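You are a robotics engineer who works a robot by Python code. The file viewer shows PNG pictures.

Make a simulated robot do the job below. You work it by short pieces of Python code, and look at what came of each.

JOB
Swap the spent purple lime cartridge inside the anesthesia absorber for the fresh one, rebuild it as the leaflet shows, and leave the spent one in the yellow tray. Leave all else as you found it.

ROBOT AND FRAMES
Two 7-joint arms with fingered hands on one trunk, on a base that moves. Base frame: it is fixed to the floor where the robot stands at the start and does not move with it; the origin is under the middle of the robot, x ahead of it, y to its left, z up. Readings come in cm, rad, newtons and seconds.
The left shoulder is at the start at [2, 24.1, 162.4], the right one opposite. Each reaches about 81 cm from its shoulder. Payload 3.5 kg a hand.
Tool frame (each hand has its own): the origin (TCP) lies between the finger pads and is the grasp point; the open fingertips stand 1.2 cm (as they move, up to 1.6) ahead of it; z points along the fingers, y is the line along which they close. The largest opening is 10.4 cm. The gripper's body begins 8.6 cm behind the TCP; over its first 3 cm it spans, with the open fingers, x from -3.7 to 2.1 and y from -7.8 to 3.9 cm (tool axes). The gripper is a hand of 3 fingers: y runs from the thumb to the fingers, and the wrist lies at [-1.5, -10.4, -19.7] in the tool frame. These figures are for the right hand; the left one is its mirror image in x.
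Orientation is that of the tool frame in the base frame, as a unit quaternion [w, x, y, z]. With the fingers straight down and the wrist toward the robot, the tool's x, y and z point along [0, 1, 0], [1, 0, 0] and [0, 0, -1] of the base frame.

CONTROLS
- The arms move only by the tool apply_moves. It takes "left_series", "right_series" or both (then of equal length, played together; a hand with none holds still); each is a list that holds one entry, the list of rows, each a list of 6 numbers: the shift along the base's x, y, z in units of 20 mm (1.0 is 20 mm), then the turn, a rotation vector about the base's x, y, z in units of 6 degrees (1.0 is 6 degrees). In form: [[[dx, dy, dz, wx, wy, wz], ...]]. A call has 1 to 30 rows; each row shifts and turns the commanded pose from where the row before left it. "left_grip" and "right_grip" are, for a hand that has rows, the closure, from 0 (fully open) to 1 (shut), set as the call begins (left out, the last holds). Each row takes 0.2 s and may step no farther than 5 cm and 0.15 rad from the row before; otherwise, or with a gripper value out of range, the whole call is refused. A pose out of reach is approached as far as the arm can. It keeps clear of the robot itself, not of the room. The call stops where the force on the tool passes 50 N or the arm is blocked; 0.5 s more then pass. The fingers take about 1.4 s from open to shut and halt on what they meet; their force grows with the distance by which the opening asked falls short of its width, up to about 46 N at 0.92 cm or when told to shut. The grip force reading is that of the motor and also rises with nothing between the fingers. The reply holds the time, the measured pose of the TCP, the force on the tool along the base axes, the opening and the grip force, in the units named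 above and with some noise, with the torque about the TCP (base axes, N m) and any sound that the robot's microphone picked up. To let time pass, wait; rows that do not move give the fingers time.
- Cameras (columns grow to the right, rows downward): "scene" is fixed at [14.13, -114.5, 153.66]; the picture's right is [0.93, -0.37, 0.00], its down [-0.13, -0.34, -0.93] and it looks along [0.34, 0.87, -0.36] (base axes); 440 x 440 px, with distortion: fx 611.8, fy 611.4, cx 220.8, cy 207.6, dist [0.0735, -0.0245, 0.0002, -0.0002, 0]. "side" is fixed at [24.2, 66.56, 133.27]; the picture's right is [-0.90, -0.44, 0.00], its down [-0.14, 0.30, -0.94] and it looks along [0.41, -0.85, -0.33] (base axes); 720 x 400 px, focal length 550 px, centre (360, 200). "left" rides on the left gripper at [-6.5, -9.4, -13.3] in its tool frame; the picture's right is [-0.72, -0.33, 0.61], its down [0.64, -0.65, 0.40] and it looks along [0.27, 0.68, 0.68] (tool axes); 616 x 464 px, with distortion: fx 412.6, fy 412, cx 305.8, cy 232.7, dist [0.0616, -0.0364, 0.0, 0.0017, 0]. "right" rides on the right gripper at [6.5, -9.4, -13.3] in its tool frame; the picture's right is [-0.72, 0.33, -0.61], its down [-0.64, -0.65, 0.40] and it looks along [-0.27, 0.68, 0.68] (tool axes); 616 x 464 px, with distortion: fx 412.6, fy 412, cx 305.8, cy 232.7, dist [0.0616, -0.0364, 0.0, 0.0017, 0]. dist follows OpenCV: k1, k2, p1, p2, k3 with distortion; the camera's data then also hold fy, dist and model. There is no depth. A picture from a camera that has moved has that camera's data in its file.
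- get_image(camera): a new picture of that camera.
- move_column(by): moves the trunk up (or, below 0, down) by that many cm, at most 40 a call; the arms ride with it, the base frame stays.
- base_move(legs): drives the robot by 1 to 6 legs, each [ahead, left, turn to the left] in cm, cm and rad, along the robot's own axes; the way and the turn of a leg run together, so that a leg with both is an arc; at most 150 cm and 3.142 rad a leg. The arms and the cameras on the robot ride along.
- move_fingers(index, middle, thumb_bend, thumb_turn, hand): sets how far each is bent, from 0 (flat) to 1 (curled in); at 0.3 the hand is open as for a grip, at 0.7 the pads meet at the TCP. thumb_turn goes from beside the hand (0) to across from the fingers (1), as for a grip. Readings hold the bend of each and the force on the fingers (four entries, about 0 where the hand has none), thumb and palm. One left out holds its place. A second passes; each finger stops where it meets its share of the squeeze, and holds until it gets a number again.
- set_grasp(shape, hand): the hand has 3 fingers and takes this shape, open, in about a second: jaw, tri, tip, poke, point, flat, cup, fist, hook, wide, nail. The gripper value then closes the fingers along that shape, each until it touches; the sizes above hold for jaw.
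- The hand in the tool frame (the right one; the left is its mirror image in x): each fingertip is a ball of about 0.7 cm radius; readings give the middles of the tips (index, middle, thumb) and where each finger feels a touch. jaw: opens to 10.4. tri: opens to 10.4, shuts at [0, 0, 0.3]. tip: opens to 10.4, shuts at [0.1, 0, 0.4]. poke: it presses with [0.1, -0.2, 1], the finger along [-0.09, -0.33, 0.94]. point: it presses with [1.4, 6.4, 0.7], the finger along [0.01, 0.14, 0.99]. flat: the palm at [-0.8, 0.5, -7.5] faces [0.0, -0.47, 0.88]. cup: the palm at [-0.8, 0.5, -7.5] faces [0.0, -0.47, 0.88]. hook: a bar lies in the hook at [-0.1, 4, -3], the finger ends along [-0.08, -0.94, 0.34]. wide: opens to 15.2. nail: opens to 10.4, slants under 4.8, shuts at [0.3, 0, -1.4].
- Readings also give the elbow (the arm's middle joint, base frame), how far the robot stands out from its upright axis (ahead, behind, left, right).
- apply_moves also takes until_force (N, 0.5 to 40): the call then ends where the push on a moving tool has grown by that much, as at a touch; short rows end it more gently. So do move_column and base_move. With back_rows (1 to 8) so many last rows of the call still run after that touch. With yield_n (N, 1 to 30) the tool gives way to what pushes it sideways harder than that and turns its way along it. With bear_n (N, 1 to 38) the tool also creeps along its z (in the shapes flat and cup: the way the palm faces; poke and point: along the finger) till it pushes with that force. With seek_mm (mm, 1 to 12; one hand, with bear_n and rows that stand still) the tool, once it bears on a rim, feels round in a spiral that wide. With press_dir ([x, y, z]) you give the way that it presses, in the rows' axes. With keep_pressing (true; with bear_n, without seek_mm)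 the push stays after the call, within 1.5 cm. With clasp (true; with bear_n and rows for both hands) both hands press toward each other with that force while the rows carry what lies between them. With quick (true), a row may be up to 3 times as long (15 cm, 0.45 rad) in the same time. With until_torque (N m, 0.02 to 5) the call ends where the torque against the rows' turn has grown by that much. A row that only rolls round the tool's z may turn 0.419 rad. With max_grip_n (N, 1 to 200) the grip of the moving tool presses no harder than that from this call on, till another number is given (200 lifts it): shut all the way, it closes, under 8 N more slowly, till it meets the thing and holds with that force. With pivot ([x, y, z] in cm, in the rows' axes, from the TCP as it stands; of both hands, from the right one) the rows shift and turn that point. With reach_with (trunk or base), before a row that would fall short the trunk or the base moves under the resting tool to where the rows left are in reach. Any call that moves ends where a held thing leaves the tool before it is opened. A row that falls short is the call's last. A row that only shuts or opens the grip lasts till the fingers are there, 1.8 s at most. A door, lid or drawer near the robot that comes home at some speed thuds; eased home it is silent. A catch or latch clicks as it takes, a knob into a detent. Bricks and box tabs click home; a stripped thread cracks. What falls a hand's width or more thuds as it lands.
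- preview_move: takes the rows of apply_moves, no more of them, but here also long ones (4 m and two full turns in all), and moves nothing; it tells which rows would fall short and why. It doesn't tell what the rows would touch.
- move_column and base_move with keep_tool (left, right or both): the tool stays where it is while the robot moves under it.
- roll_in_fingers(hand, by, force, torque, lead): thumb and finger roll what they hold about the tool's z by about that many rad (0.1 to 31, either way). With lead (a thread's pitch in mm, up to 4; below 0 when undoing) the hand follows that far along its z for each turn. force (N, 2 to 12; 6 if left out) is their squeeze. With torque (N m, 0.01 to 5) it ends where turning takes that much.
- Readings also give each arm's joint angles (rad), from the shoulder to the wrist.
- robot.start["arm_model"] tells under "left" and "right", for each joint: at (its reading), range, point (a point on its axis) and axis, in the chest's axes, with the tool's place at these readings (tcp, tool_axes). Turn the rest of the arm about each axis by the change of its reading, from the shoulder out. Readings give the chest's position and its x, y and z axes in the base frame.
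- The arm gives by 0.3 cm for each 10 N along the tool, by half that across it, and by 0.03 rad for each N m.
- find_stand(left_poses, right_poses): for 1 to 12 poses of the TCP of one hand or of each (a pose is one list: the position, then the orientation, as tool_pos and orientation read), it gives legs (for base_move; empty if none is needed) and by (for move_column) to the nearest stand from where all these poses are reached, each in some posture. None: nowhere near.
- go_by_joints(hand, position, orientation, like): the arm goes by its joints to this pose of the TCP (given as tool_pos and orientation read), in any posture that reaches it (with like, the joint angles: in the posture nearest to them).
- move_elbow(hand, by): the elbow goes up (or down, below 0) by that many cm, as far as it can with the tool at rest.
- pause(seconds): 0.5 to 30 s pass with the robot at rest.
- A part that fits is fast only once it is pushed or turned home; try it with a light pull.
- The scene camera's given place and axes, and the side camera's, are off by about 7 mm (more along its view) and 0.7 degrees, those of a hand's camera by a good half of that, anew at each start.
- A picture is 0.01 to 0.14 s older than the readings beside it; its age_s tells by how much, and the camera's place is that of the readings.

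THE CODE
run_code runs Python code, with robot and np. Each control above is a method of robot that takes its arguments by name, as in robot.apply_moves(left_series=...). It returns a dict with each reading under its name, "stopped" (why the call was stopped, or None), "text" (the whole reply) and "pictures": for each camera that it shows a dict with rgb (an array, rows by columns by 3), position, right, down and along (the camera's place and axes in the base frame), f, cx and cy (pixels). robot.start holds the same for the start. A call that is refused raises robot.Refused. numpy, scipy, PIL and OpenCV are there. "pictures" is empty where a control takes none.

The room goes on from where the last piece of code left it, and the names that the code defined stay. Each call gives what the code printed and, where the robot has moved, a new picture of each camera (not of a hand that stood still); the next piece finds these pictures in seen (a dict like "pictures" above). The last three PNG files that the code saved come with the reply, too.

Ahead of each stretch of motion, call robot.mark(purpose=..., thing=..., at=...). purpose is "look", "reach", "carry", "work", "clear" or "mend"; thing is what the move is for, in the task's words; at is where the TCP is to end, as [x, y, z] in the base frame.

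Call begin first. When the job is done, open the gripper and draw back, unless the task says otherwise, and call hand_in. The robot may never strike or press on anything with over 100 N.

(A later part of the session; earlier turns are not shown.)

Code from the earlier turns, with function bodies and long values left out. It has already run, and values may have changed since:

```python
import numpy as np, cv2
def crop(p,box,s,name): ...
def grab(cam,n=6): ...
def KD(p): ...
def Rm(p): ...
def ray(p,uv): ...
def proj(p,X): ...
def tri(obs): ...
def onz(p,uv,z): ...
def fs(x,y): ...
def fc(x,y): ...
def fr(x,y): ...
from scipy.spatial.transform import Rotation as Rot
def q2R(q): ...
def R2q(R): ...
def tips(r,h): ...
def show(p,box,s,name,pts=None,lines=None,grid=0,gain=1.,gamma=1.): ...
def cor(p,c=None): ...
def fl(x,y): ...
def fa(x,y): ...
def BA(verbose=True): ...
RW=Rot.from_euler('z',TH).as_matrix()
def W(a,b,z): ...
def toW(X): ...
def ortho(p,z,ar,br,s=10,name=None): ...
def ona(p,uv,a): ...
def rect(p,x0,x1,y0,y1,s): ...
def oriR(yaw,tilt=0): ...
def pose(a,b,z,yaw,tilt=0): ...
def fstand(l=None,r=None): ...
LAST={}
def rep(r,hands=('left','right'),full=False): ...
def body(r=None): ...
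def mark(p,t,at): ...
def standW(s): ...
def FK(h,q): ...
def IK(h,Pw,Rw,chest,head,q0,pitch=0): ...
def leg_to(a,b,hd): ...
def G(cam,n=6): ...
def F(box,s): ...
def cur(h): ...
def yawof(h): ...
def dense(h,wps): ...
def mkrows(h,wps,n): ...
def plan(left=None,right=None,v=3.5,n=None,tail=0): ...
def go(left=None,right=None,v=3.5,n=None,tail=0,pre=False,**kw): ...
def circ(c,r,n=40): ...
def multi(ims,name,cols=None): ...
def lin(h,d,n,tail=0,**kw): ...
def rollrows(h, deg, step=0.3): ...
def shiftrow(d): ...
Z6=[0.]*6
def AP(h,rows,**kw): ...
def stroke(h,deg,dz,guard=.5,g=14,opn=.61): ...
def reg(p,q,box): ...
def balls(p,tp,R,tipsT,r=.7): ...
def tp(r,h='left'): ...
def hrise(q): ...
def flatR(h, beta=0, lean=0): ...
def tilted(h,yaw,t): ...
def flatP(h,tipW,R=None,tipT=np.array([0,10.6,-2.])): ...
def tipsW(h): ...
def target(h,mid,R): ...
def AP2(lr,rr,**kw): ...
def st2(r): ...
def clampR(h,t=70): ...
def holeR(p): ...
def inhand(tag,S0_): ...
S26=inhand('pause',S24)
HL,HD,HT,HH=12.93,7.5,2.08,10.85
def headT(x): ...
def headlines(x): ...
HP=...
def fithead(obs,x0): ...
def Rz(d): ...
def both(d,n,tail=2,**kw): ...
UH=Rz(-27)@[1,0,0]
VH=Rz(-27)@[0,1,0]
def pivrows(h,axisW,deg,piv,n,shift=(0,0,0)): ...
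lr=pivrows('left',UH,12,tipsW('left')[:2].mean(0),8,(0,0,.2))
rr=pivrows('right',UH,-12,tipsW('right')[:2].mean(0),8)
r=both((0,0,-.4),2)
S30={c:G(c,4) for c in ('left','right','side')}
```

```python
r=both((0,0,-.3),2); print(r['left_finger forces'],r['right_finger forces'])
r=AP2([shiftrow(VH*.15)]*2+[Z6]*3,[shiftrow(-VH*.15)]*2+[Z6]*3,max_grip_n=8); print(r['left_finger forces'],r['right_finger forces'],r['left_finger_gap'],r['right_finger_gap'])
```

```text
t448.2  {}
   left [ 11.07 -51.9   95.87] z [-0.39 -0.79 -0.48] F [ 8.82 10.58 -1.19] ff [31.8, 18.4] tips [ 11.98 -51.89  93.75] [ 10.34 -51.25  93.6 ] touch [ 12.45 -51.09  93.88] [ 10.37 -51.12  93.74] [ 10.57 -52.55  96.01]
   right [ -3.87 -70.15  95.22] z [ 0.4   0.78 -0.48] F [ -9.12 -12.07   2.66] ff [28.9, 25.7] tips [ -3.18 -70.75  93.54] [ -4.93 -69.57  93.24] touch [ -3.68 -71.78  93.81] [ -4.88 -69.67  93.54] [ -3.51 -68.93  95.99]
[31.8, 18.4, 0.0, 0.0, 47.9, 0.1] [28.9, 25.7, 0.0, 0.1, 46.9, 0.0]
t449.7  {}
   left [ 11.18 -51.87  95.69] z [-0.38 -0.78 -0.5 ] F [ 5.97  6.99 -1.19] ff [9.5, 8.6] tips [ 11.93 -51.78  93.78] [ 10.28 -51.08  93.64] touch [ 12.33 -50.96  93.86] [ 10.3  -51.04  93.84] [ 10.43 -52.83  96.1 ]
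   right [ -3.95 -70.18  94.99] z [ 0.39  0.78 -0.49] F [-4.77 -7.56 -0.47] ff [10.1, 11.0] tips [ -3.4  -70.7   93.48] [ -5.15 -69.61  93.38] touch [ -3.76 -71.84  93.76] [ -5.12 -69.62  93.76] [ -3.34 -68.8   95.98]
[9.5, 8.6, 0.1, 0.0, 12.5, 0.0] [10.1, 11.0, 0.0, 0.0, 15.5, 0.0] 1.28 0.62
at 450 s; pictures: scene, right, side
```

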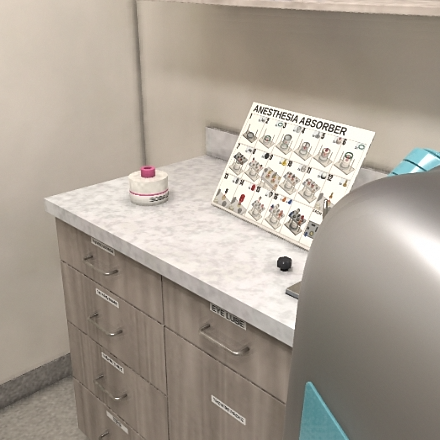

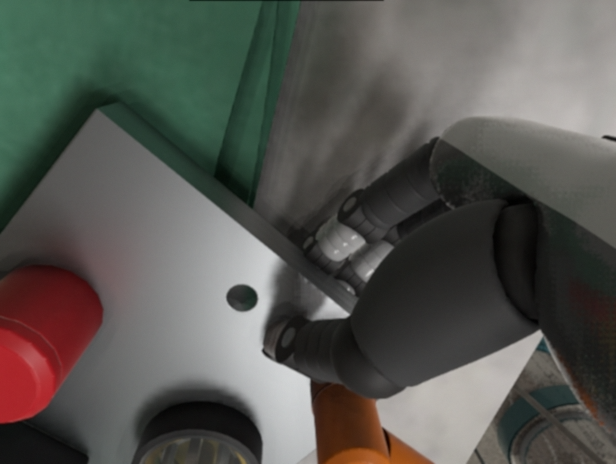

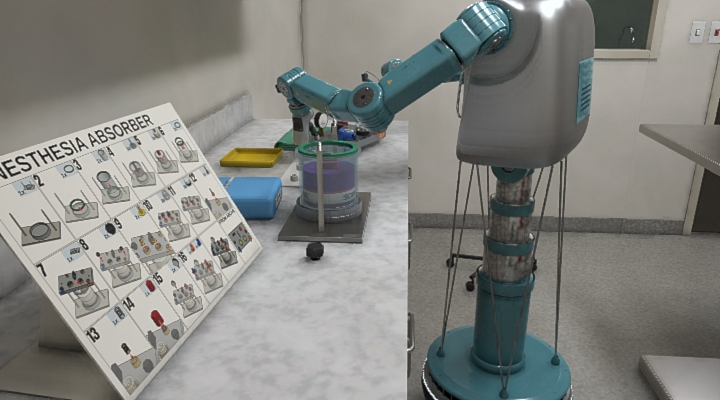

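```python
mark('clear','the absorber head resting on the towel',W(-6,-75,97))
S31={c:G(c,4) for c in ('left','right','side')}
r=AP2([shiftrow(VH*.1+[0,0,.1])]*3+[Z6]*2,[shiftrow(-VH*.1+[0,0,.13])]*3+[Z6]*2,left_grip=.74,right_grip=.74); print(r['left_finger forces'],r['right_finger forces'],r['left_finger_gap'],r['right_finger_gap'])
S32={c:G(c,4) for c in ('left','right','side')}
multi([show(S[c],b,2.2,None,gamma=.55) for S in (S31,S32) for c,b in (('left',(280,140,576,400)),('right',(40,80,336,340)))],'a.png',2)
```

```text
t451.3  {}
   left [ 11.01 -51.89  95.93] z [-0.38 -0.77 -0.5 ] F [-1.08 -1.73  0.37] ff [2.3, 9.0] tips [ 11.93 -51.4   93.86] [ 10.34 -50.73  94.  ] touch [ 11.91 -51.38  94.08] [ 12.34 -46.76  92.49]
   right [ -3.78 -69.95  95.67] z [ 0.39  0.77 -0.5 ] F [0.39 3.19 0.  ] ff [0.8, 8.8] tips [ -3.63 -70.89  93.59] [ -5.11 -70.34  93.73] touch [ -3.89 -71.39  94.13] [ -5.83 -71.68  91.96]
[2.3, 9.0, 0.0, 0.0, 0.0, 0.0] [0.8, 8.8, 0.1, 0.0, 0.0, 0.0] 3.09 3.05
at 451 s; pictures: scene, right, left, side, a.png
```

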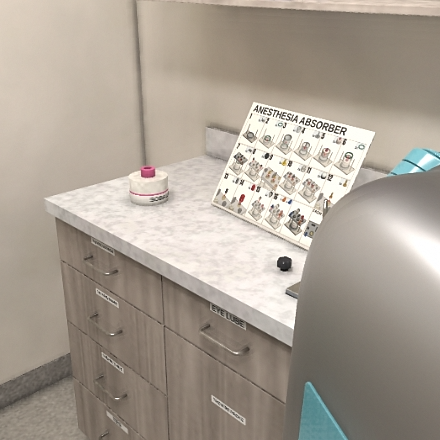

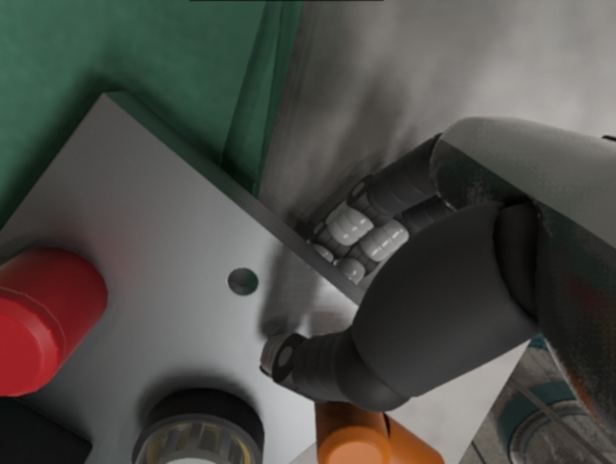

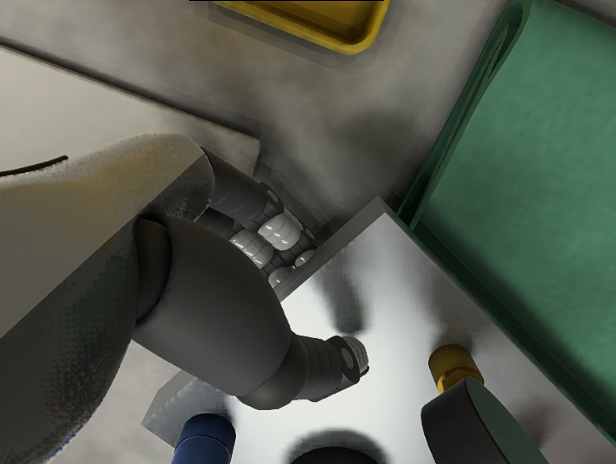

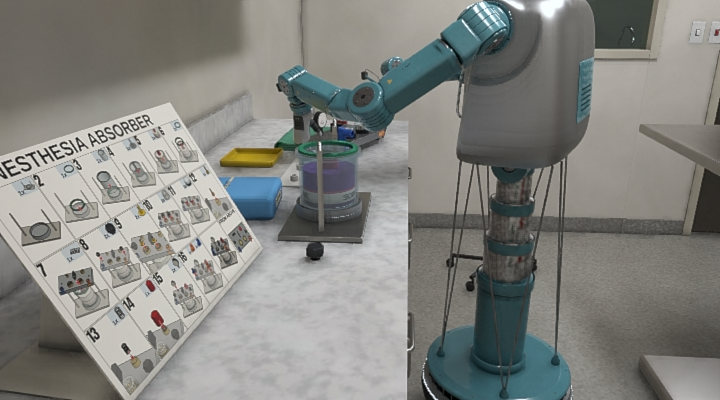

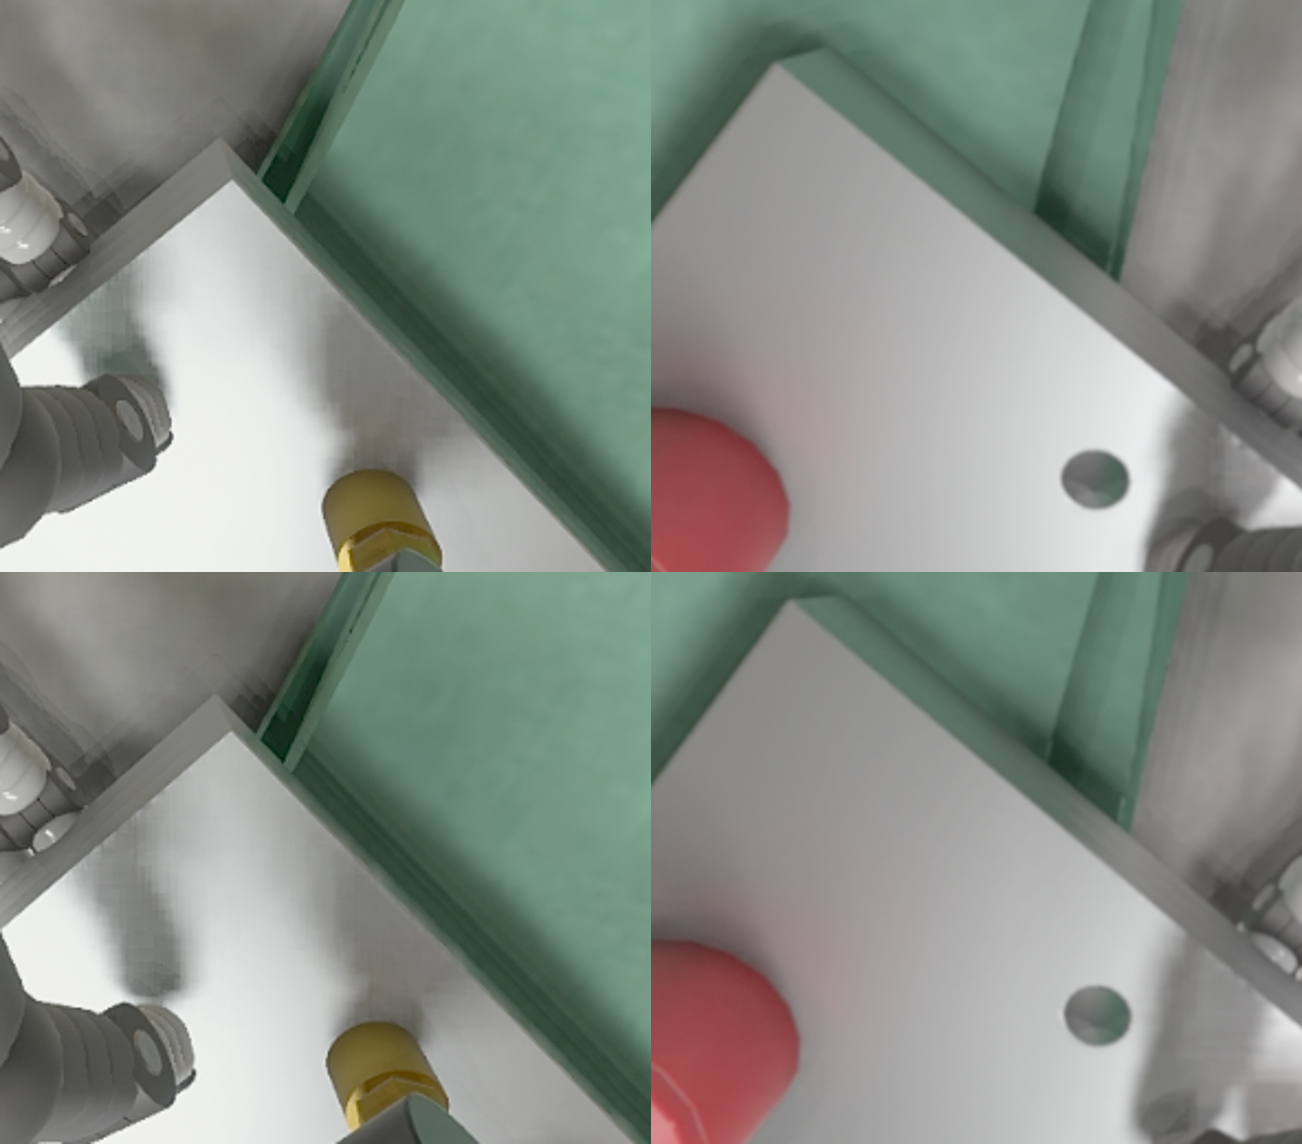

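```python
print(body())
print(cur('left'),cur('right'))
print(LAST['text'])
S40={c:G(c,3) for c in ('scene','side','left','right')}
from PIL import Image
Image.fromarray(S40['left']['rgb'].astype(np.uint8)).save('l.png')
Image.fromarray(S40['right']['rgb'].astype(np.uint8)).save('r.png')
Image.fromarray(S40['scene']['rgb'].astype(np.uint8)).resize((880,880),Image.LANCZOS).save('s.png')
```

```text
chest [-44.15 -46.88 129.09] [[0.9927, -0.0985, -0.07], [0.0988, 0.9951, 0.0], [0.0696, -0.0069, 0.9976]] out [62.3, 24.0, 44.6, 42.2] travel [-38.4, 37.1] base [-46.6  -45.73   0.  ] -26.98631215066177
None
(array([ 11.01, -51.89,  95.93]), array([[-1.  ,  0.05, -0.08],
       [ 0.09,  0.5 , -0.86],
       [-0.  , -0.86, -0.5 ]])) (array([ -3.78, -69.95,  95.67]), array([[ 1.  , -0.05,  0.08],
       [-0.1 , -0.5 ,  0.86],
       [ 0.  , -0.87, -0.5 ]]))
clock: 451.3
left_tool_pos: [106.41, -71.99, 95.93]
left_orientation: [-0.022, 0.039, 0.866, -0.498]
left_force: [-1.3, -2.2, -0.1]
left_mean force: [-0.38, -2.0, 0.37]
left_moment: [0.23, 0.05, 0.02]
left_finger_gap: 3.09
left_grip_force: 0.0
left_shape: jaw
left_bend: [0.59, 0.59, 0.59, 1.0]
left_finger forces: [2.3, 9.0, 0.0, 0.0, 0.0, 0.0]
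left_fingertips: [[-0.6, 2.22, 0.31], [1.12, 2.04, 0.33], [0.03, -2.06, 0.29]]
left_touch: [[-0.58, 2.03, 0.19], [1.09, 5.58, -2.76], -]
left_joint angles: [0.843, 0.504, -0.517, 1.239, 1.107, -1.66, 1.899]
left_elbow: [79.21, -52.29, 111.23]
right_tool_pos: [99.15, -94.17, 95.67]
right_orientation: [-0.5, 0.865, -0.041, 0.025]
right_force: [-1.9, 2.4, -0.5]
right_mean force: [-0.79, 3.12, 0.0]
right_moment: [0.03, 0.08, -0.08]
right_finger_gap: 3.05
right_grip_force: 0.1
right_shape: jaw
right_bend: [0.58, 0.59, 0.59, 1.0]
right_finger forces: [0.8, 8.8, 0.1, 0.0, 0.0, 0.0]
right_fingertips: [[0.55, 2.19, 0.37], [-1.01, 2.15, 0.14], [-0.07, -2.2, 0.3]]
right_touch: [[0.55, 2.0, -0.39], [-1.06, 4.45, -0.29], -]
right_joint angles: [1.042, 0.447, -1.148, 1.496, 1.276, -1.33, 2.459]
right_elbow: [75.67, -124.27, 113.73]
left joints allow a turn about the tool's z of: [2.443, -0.698]
right joints allow a turn about the tool's z of: [1.222, -3.316]
trunk travel left (down, up): [-38.4, 37.1]
robot x, y, heading: [50.47, -87.08, -0.101]
stands out: [62.3, 24.0, 44.6, 42.2]
chest position: [53.17, -87.26, 129.09]
chest axes: [[0.9927, -0.0985, -0.07], [0.0988, 0.9951, 0.0], [0.0696, -0.0069, 0.9976]]
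at 451 s; pictures: l.png, r.png, s.png
```

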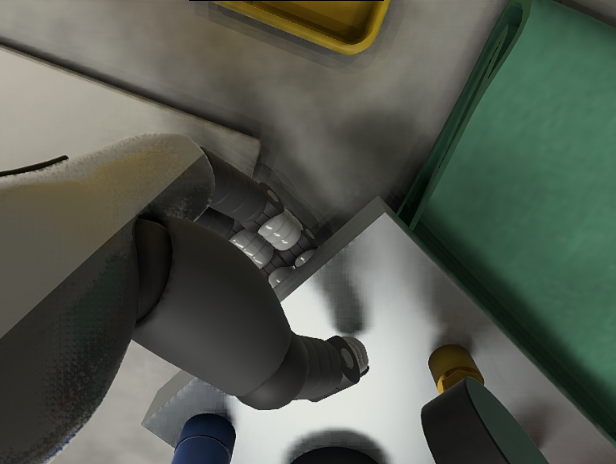

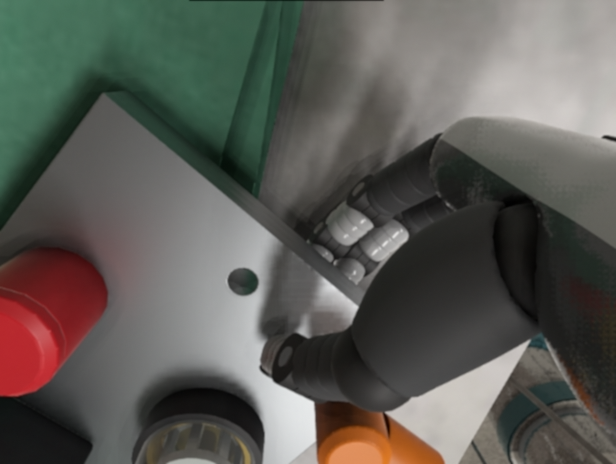

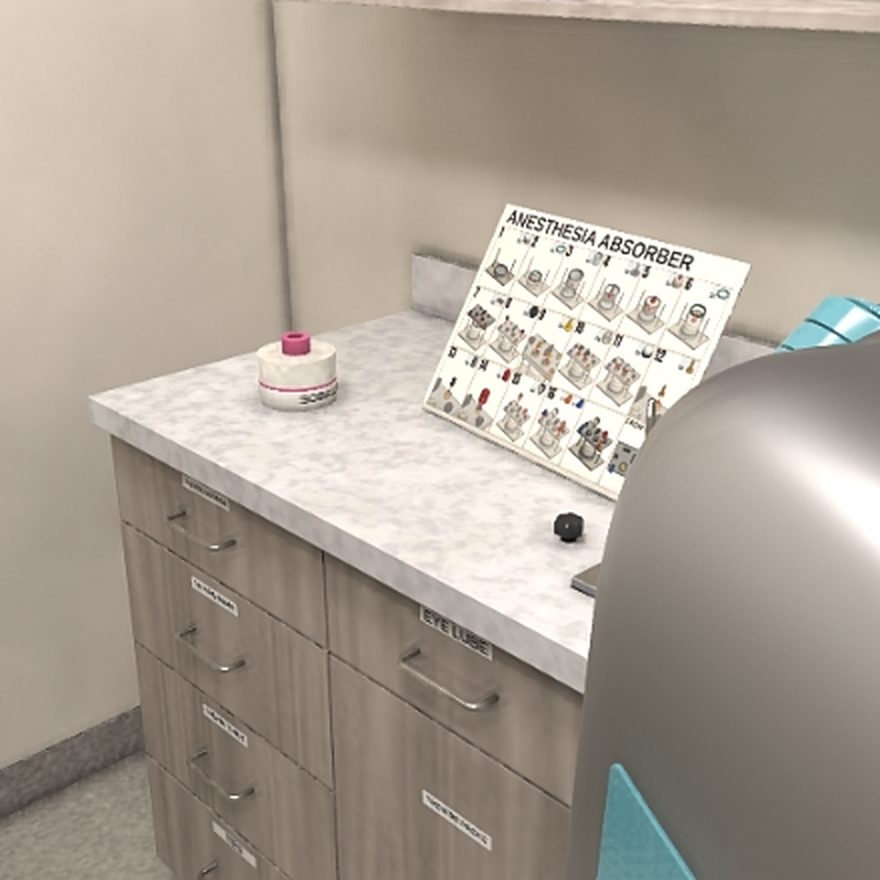

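```python
Image.fromarray(S40['side']['rgb'].astype(np.uint8)).resize((1440,800),Image.LANCZOS).save('s.png')
```

```text
at 451 s; pictures: s.png
```

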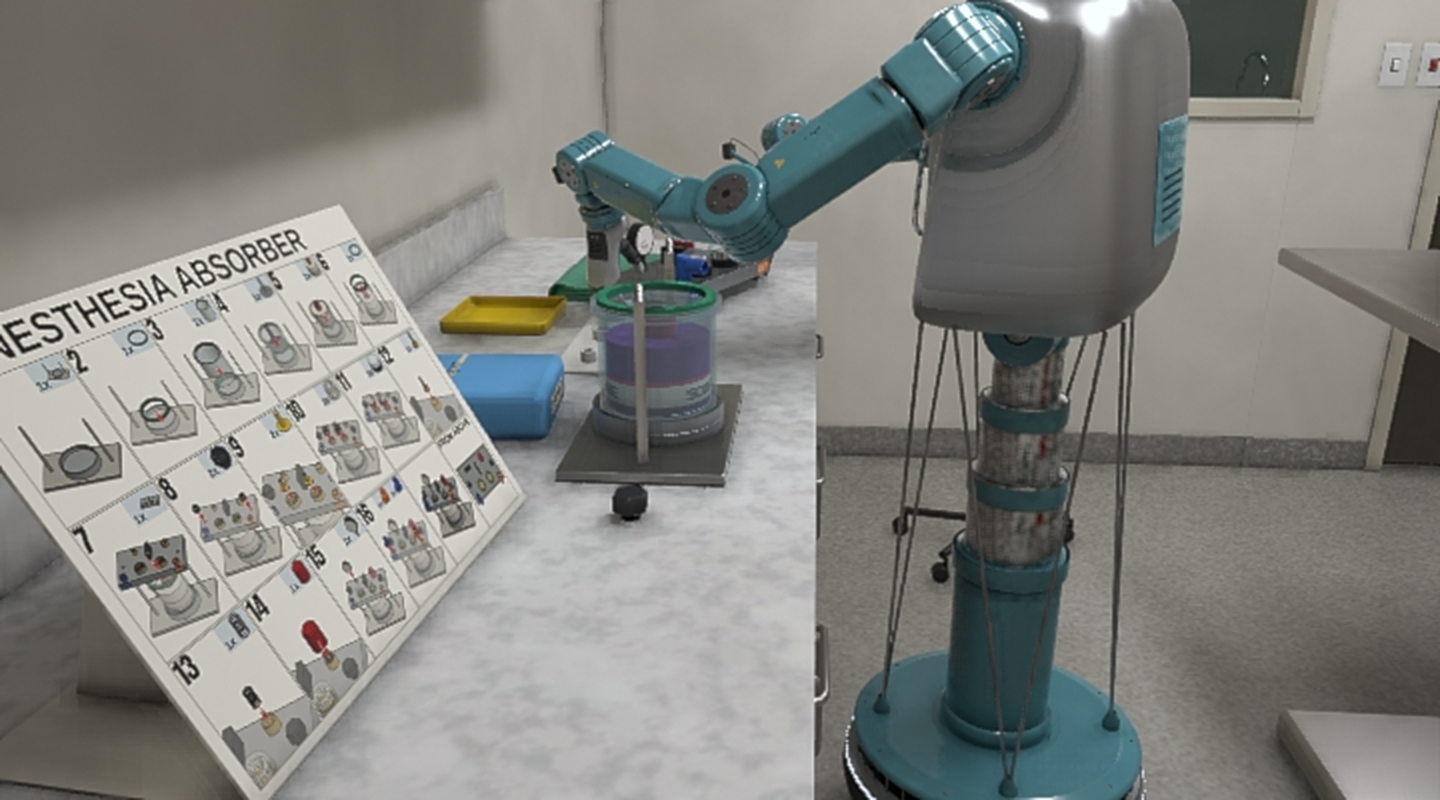

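```python
print(HP,HD,HL,HT,HH,UH,VH)
print(tipsW('left'),tipsW('right'))
```

```text
{'BLt': (7.5, 12.93, 0), 'BLb': (7.5, 12.93, -2.08), 'FLt': (-7.5, 12.93, 0), 'FLb': (-7.5, 12.93, -2.08), 'BRt': (7.5, -12.93, 0), 'BRb': (7.5, -12.93, -2.08), 'FRt': (-7.5, -12.93, 0), 'FRb': (-7.5, -12.93, -2.08), 'hR': (0, -10.85, 0), 'hL': (0, 10.85, 0)} 7.5 12.93 2.08 10.85 [ 0.89 -0.45  0.  ] [0.45 0.89 0.  ]
[[ 11.93 -51.4   93.86]
 [ 10.34 -50.73  94.  ]
 [ 10.41 -53.03  97.56]] [[ -3.63 -70.89  93.59]
 [ -5.11 -70.34  93.73]
 [ -3.24 -68.7   97.43]]
at 451 s; pictures: none, as the robot has not moved
```

```python
x0=[3.7,-60.8,96.0,0,0,-27]
L,R_=cor(S40['left']),cor(S40['right'])
show(L,(120,170,616,464),2.4,'a.png',lines=headlines(x0),grid=20,gamma=.7)
show(R_,(0,60,560,464),2.2,'b.png',lines=headlines(x0),grid=20,gamma=.7)
```

```text
at 451 s; pictures: a.png, b.png
```

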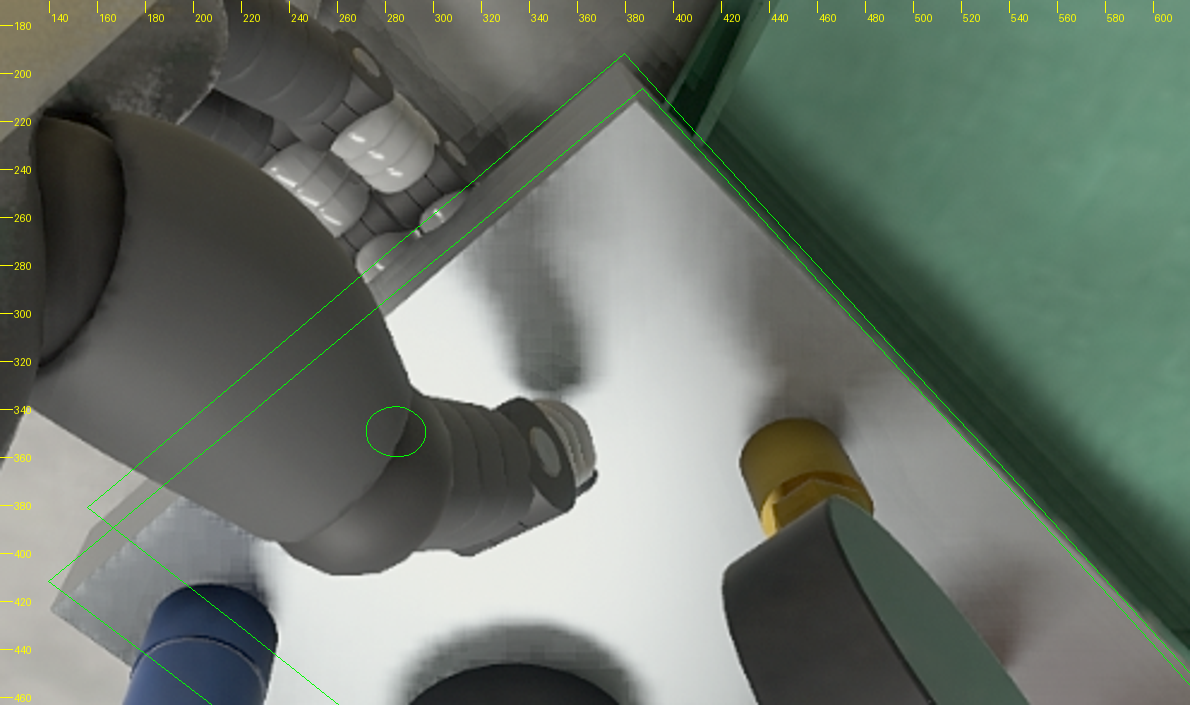

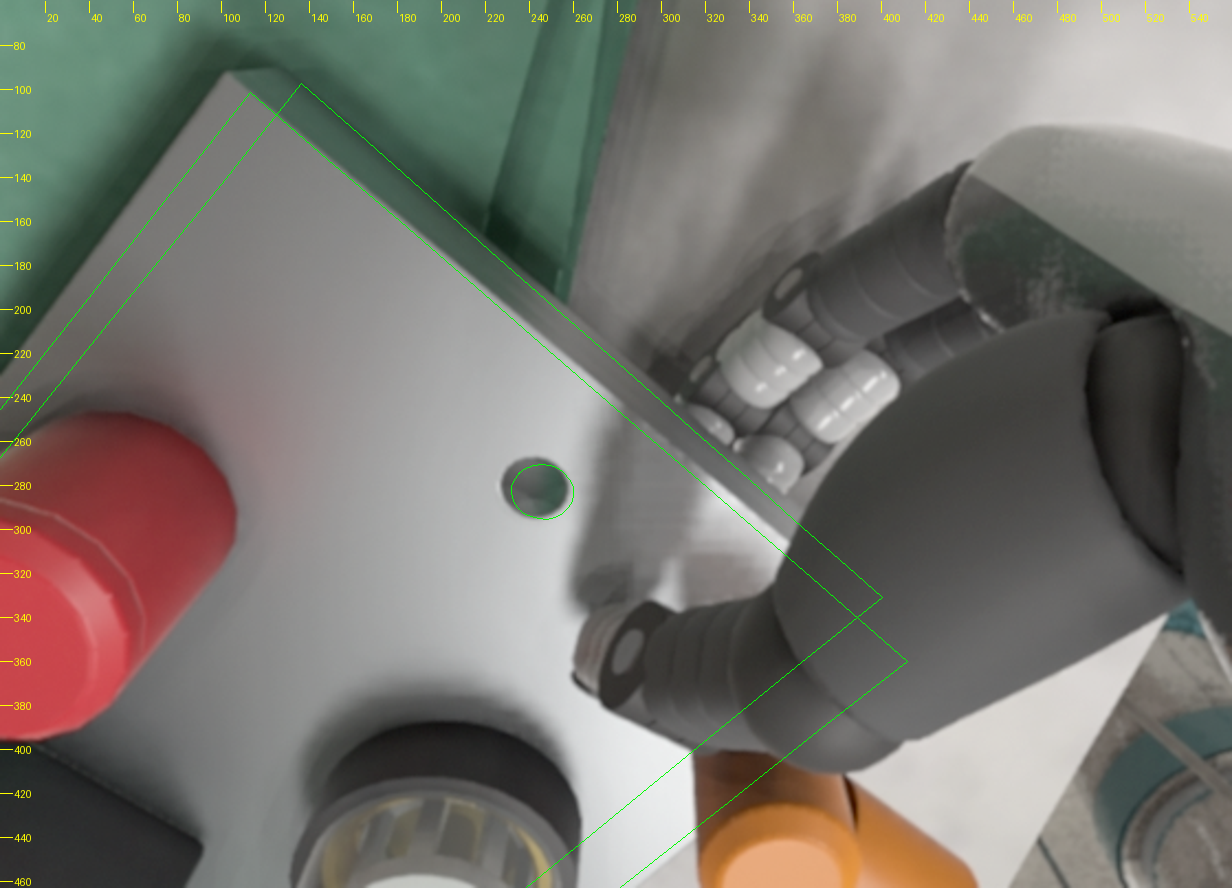

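```python
fl=F((120,170,616,464),2.4); fr=F((0,60,560,464),2.2)
obs=[(S40['left'],'BLt',fl(637,102)),(S40['left'],'BLb',fl(620,62)),(S40['left'],'FLt',fl(51,609)),(S40['left'],'FLb',fl(91,531)),
(S40['right'],'BRt',fr(227,71)),(S40['right'],'hR',fr(535,487))]
xT=fithead(obs,x0)
for h,s in (('left',1),('right',-1)):
    T=tipsW(h)-xT[:3]; Rr=Rot.from_rotvec(np.radians(xT[3:])).as_matrix()
    print(h,T@Rr,(cur(h)[0]-xT[:3])@Rr)
ortho(cor(S40['left']),92.4,(0,24),(-62,-36),30,'a.png')
show(cor(S40['left']),(0,0,616,464),1.8,'b.png',lines=headlines(xT),gamma=.7)
```

```text
head [  3.67 -61.03  96.29  -0.33   1.07 -25.94] res [ 0.6 -1.2 -0.   1.3  0.3 -0.3 -0.1  0.6 -0.5  1.1  0.4 -0.8]
left [[ 3.25 12.29 -2.26]
 [ 1.52 12.19 -2.15]
 [ 2.54 10.13  1.42]] [ 2.6  11.43 -0.21]
right [[ -2.21 -12.03  -2.86]
 [ -3.78 -12.19  -2.74]
 [ -2.88  -9.93   0.99]] [ -2.79 -11.27  -0.78]
at 451 s; pictures: a.png, b.png
```

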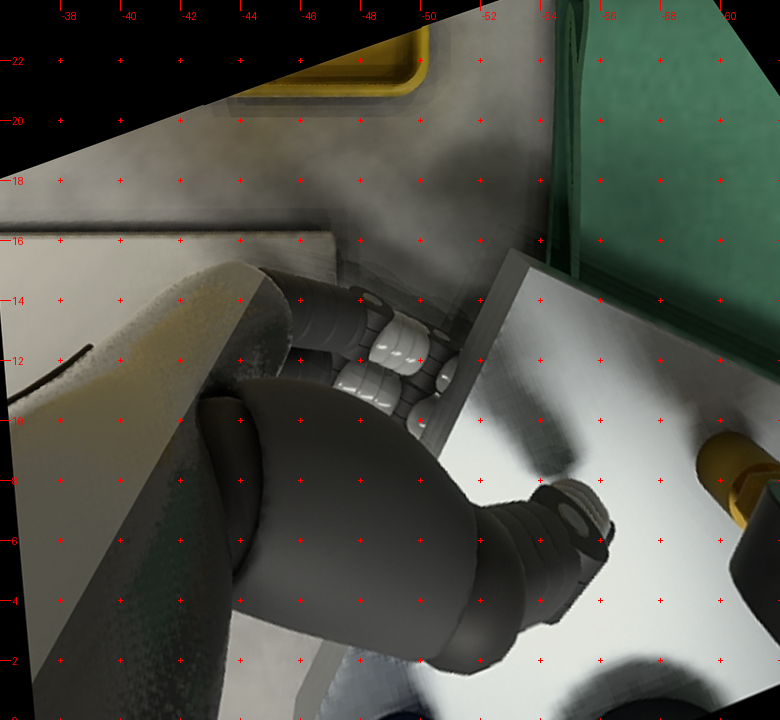

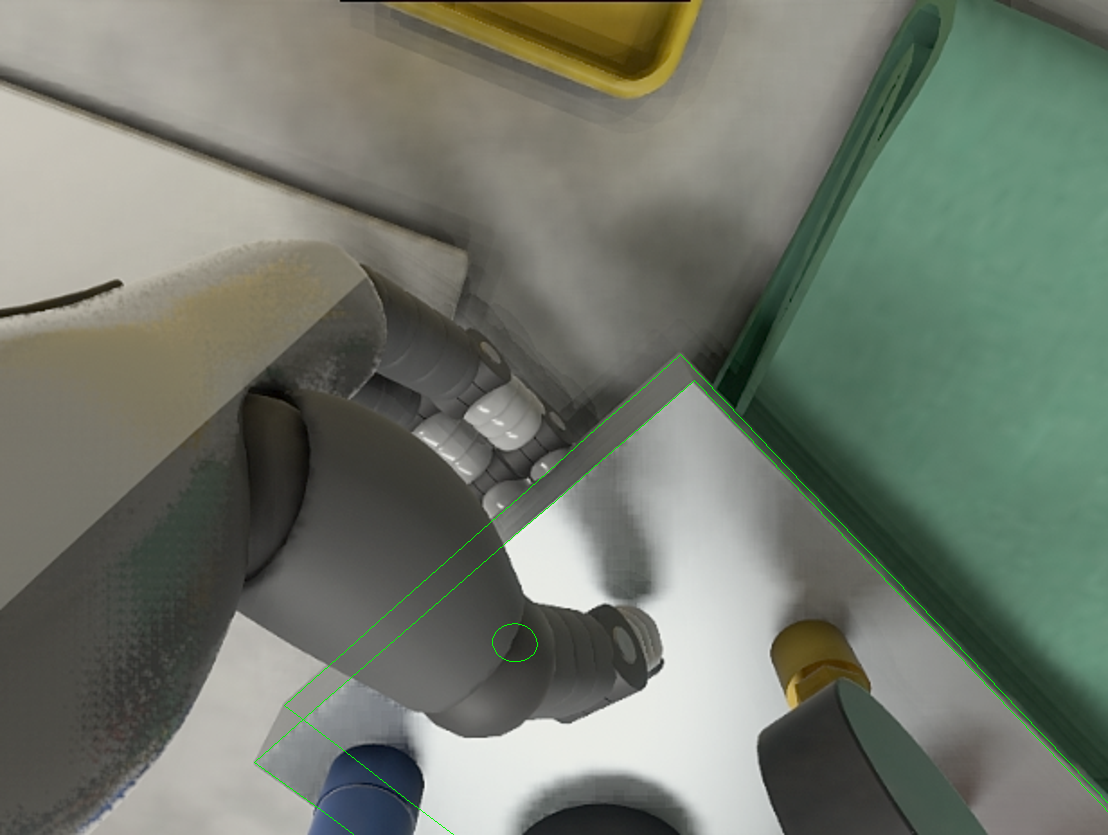

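```python
mark('clear','head of the absorber',W(11.1,-51.8,96.5))
r=AP2([shiftrow((0,0,.3)),shiftrow((0,0,.25))]+[Z6]*3,[shiftrow((0,0,.25)),shiftrow((0,0,.2))]+[Z6]*3,left_grip=.60,right_grip=.60)
print(r['left_finger_gap'],r['right_finger_gap'],r['left_finger forces'],r['right_finger forces'])
S41={c:G(c,3) for c in ('left','right')}
multi([show(cor(S41['left']),(120,140,616,464),1.8,None,lines=headlines(xT),gamma=.7),show(cor(S41['right']),(0,40,496,364),1.8,None,lines=headlines(xT),gamma=.7)],'a.png',1)
```

```text
t452.8  {}
   left [ 10.98 -51.92  96.42] z [-0.38 -0.78 -0.5 ] F [-1.17 -2.   -2.09] ff [1.9, 2.3] tips [ 12.14 -51.29  93.69] [ 10.47 -50.45  93.73] touch [ 12.14 -51.    93.97] [ 10.55 -50.41  93.96]
   right [ -3.7  -70.04  95.97] z [ 0.39  0.77 -0.5 ] F [1.49 2.83 1.33] ff [1.3, 6.7] tips [ -3.63 -71.25  93.2 ] [ -5.13 -70.44  93.33] touch [ -3.81 -71.56  93.86] [ -5.81 -71.88  91.91]
4.34 4.14 [1.9, 2.3, 0.0, 0.1, 0.0, 0.0] [1.3, 6.7, 0.0, 0.0, 0.1, 0.0]
at 453 s; pictures: scene, right, left, side, a.png
```

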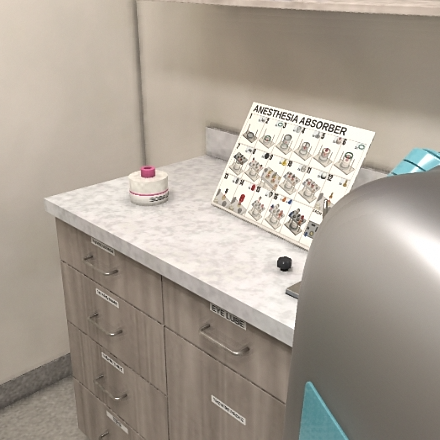

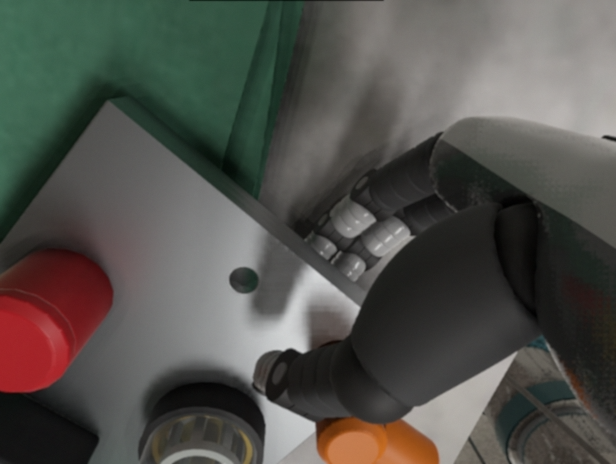

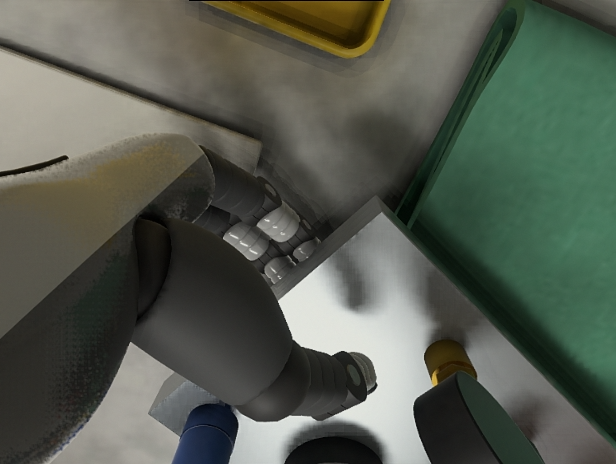

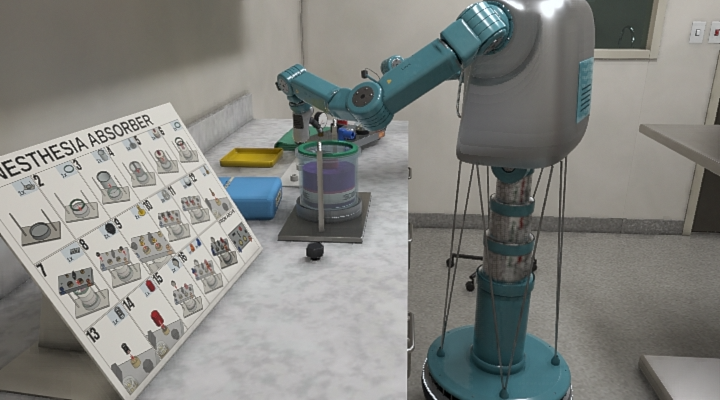

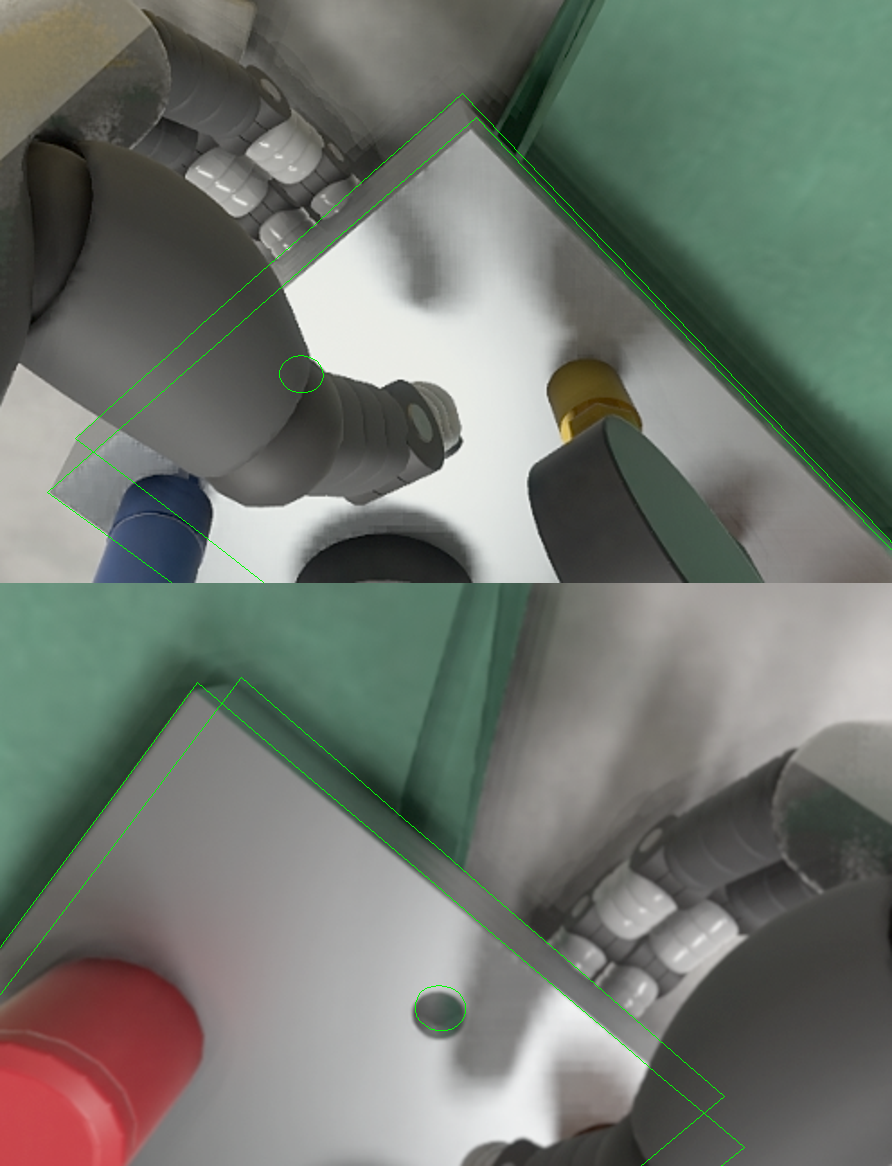

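```python
Zv=np.array([0,0,1.])
r=AP2([shiftrow(VH*.2)]*3+[Z6]*3,[shiftrow(-VH*.2+Zv*.04)]*3+[Z6]*3)
print(r['left_finger_gap'],r['right_finger_gap'],r['left_finger forces'],r['right_finger forces'])
S42={c:G(c,3) for c in ('left','right')}
multi([show(cor(S42['left']),(120,140,616,464),1.8,None,lines=headlines(xT),gamma=.7),show(cor(S42['right']),(0,40,496,364),1.8,None,lines=headlines(xT),gamma=.7)],'a.png',1)
```

```text
t454.6  {}
   left [ 11.47 -51.47  96.53] z [-0.38 -0.78 -0.5 ] F [-0.06 -0.05 -4.03] ff [0.5, 2.8] tips [ 12.47 -50.85  94.04] [ 10.92 -50.04  93.96] touch [ 12.55 -50.77  94.36] [ 10.96 -50.    94.34]
   right [ -4.04 -70.82  96.02] z [ 0.39  0.77 -0.5 ] F [0.03 0.31 0.56] ff [0.6, 3.8] tips [ -3.95 -72.12  93.52] [ -5.52 -71.4   93.31] touch [ -3.66 -71.44  93.65] [ -6.25 -72.8   91.95]
4.26 4.26 [0.5, 2.8, 0.1, 0.0, 0.1, 0.0] [0.6, 3.8, 0.0, 0.0, 0.0, 0.0]
at 455 s; pictures: scene, right, left, side, a.png
```

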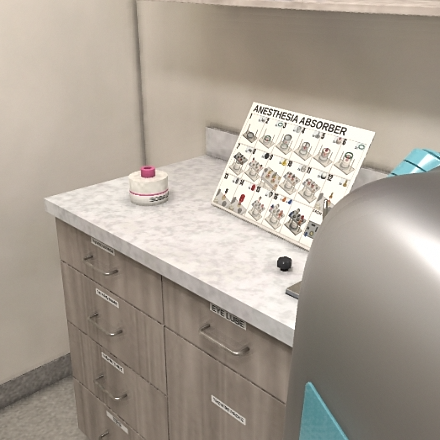

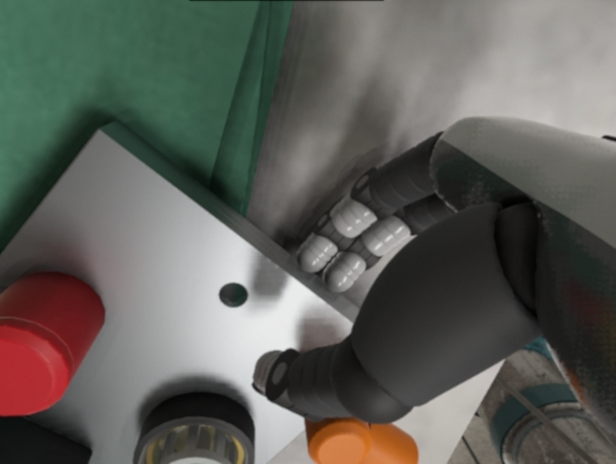

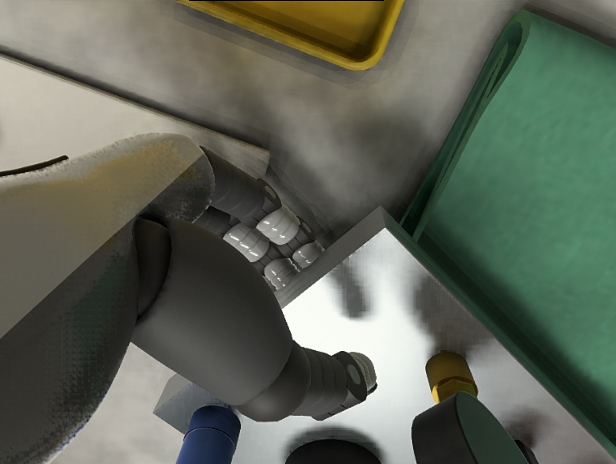

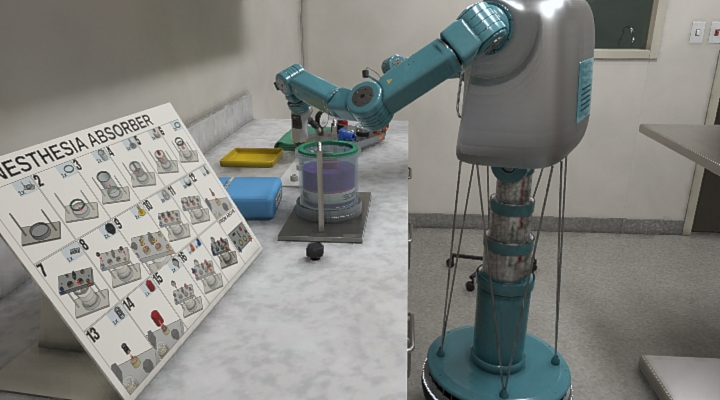

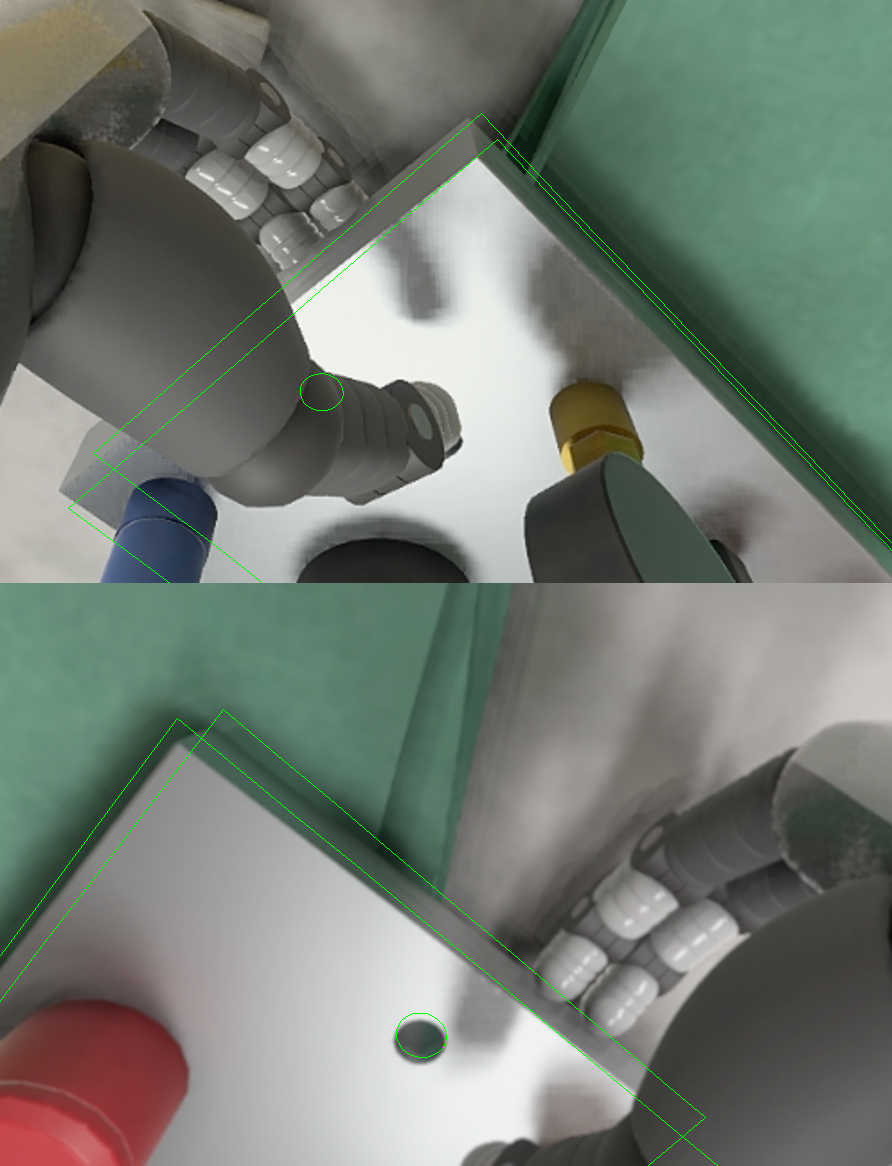

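```python
show(cor(S42['left']),(120,170,616,464),2.4,'a.png',grid=20,gamma=.7)
show(cor(S42['right']),(0,60,560,464),2.2,'b.png',grid=20,gamma=.7)
multi([show(cor(S40['side']),(270,100,400,170),7,None),show(cor(G('side',4)),(270,100,400,170),7,None)],'c.png',1)
```

```text
at 455 s; pictures: a.png, b.png, c.png
```

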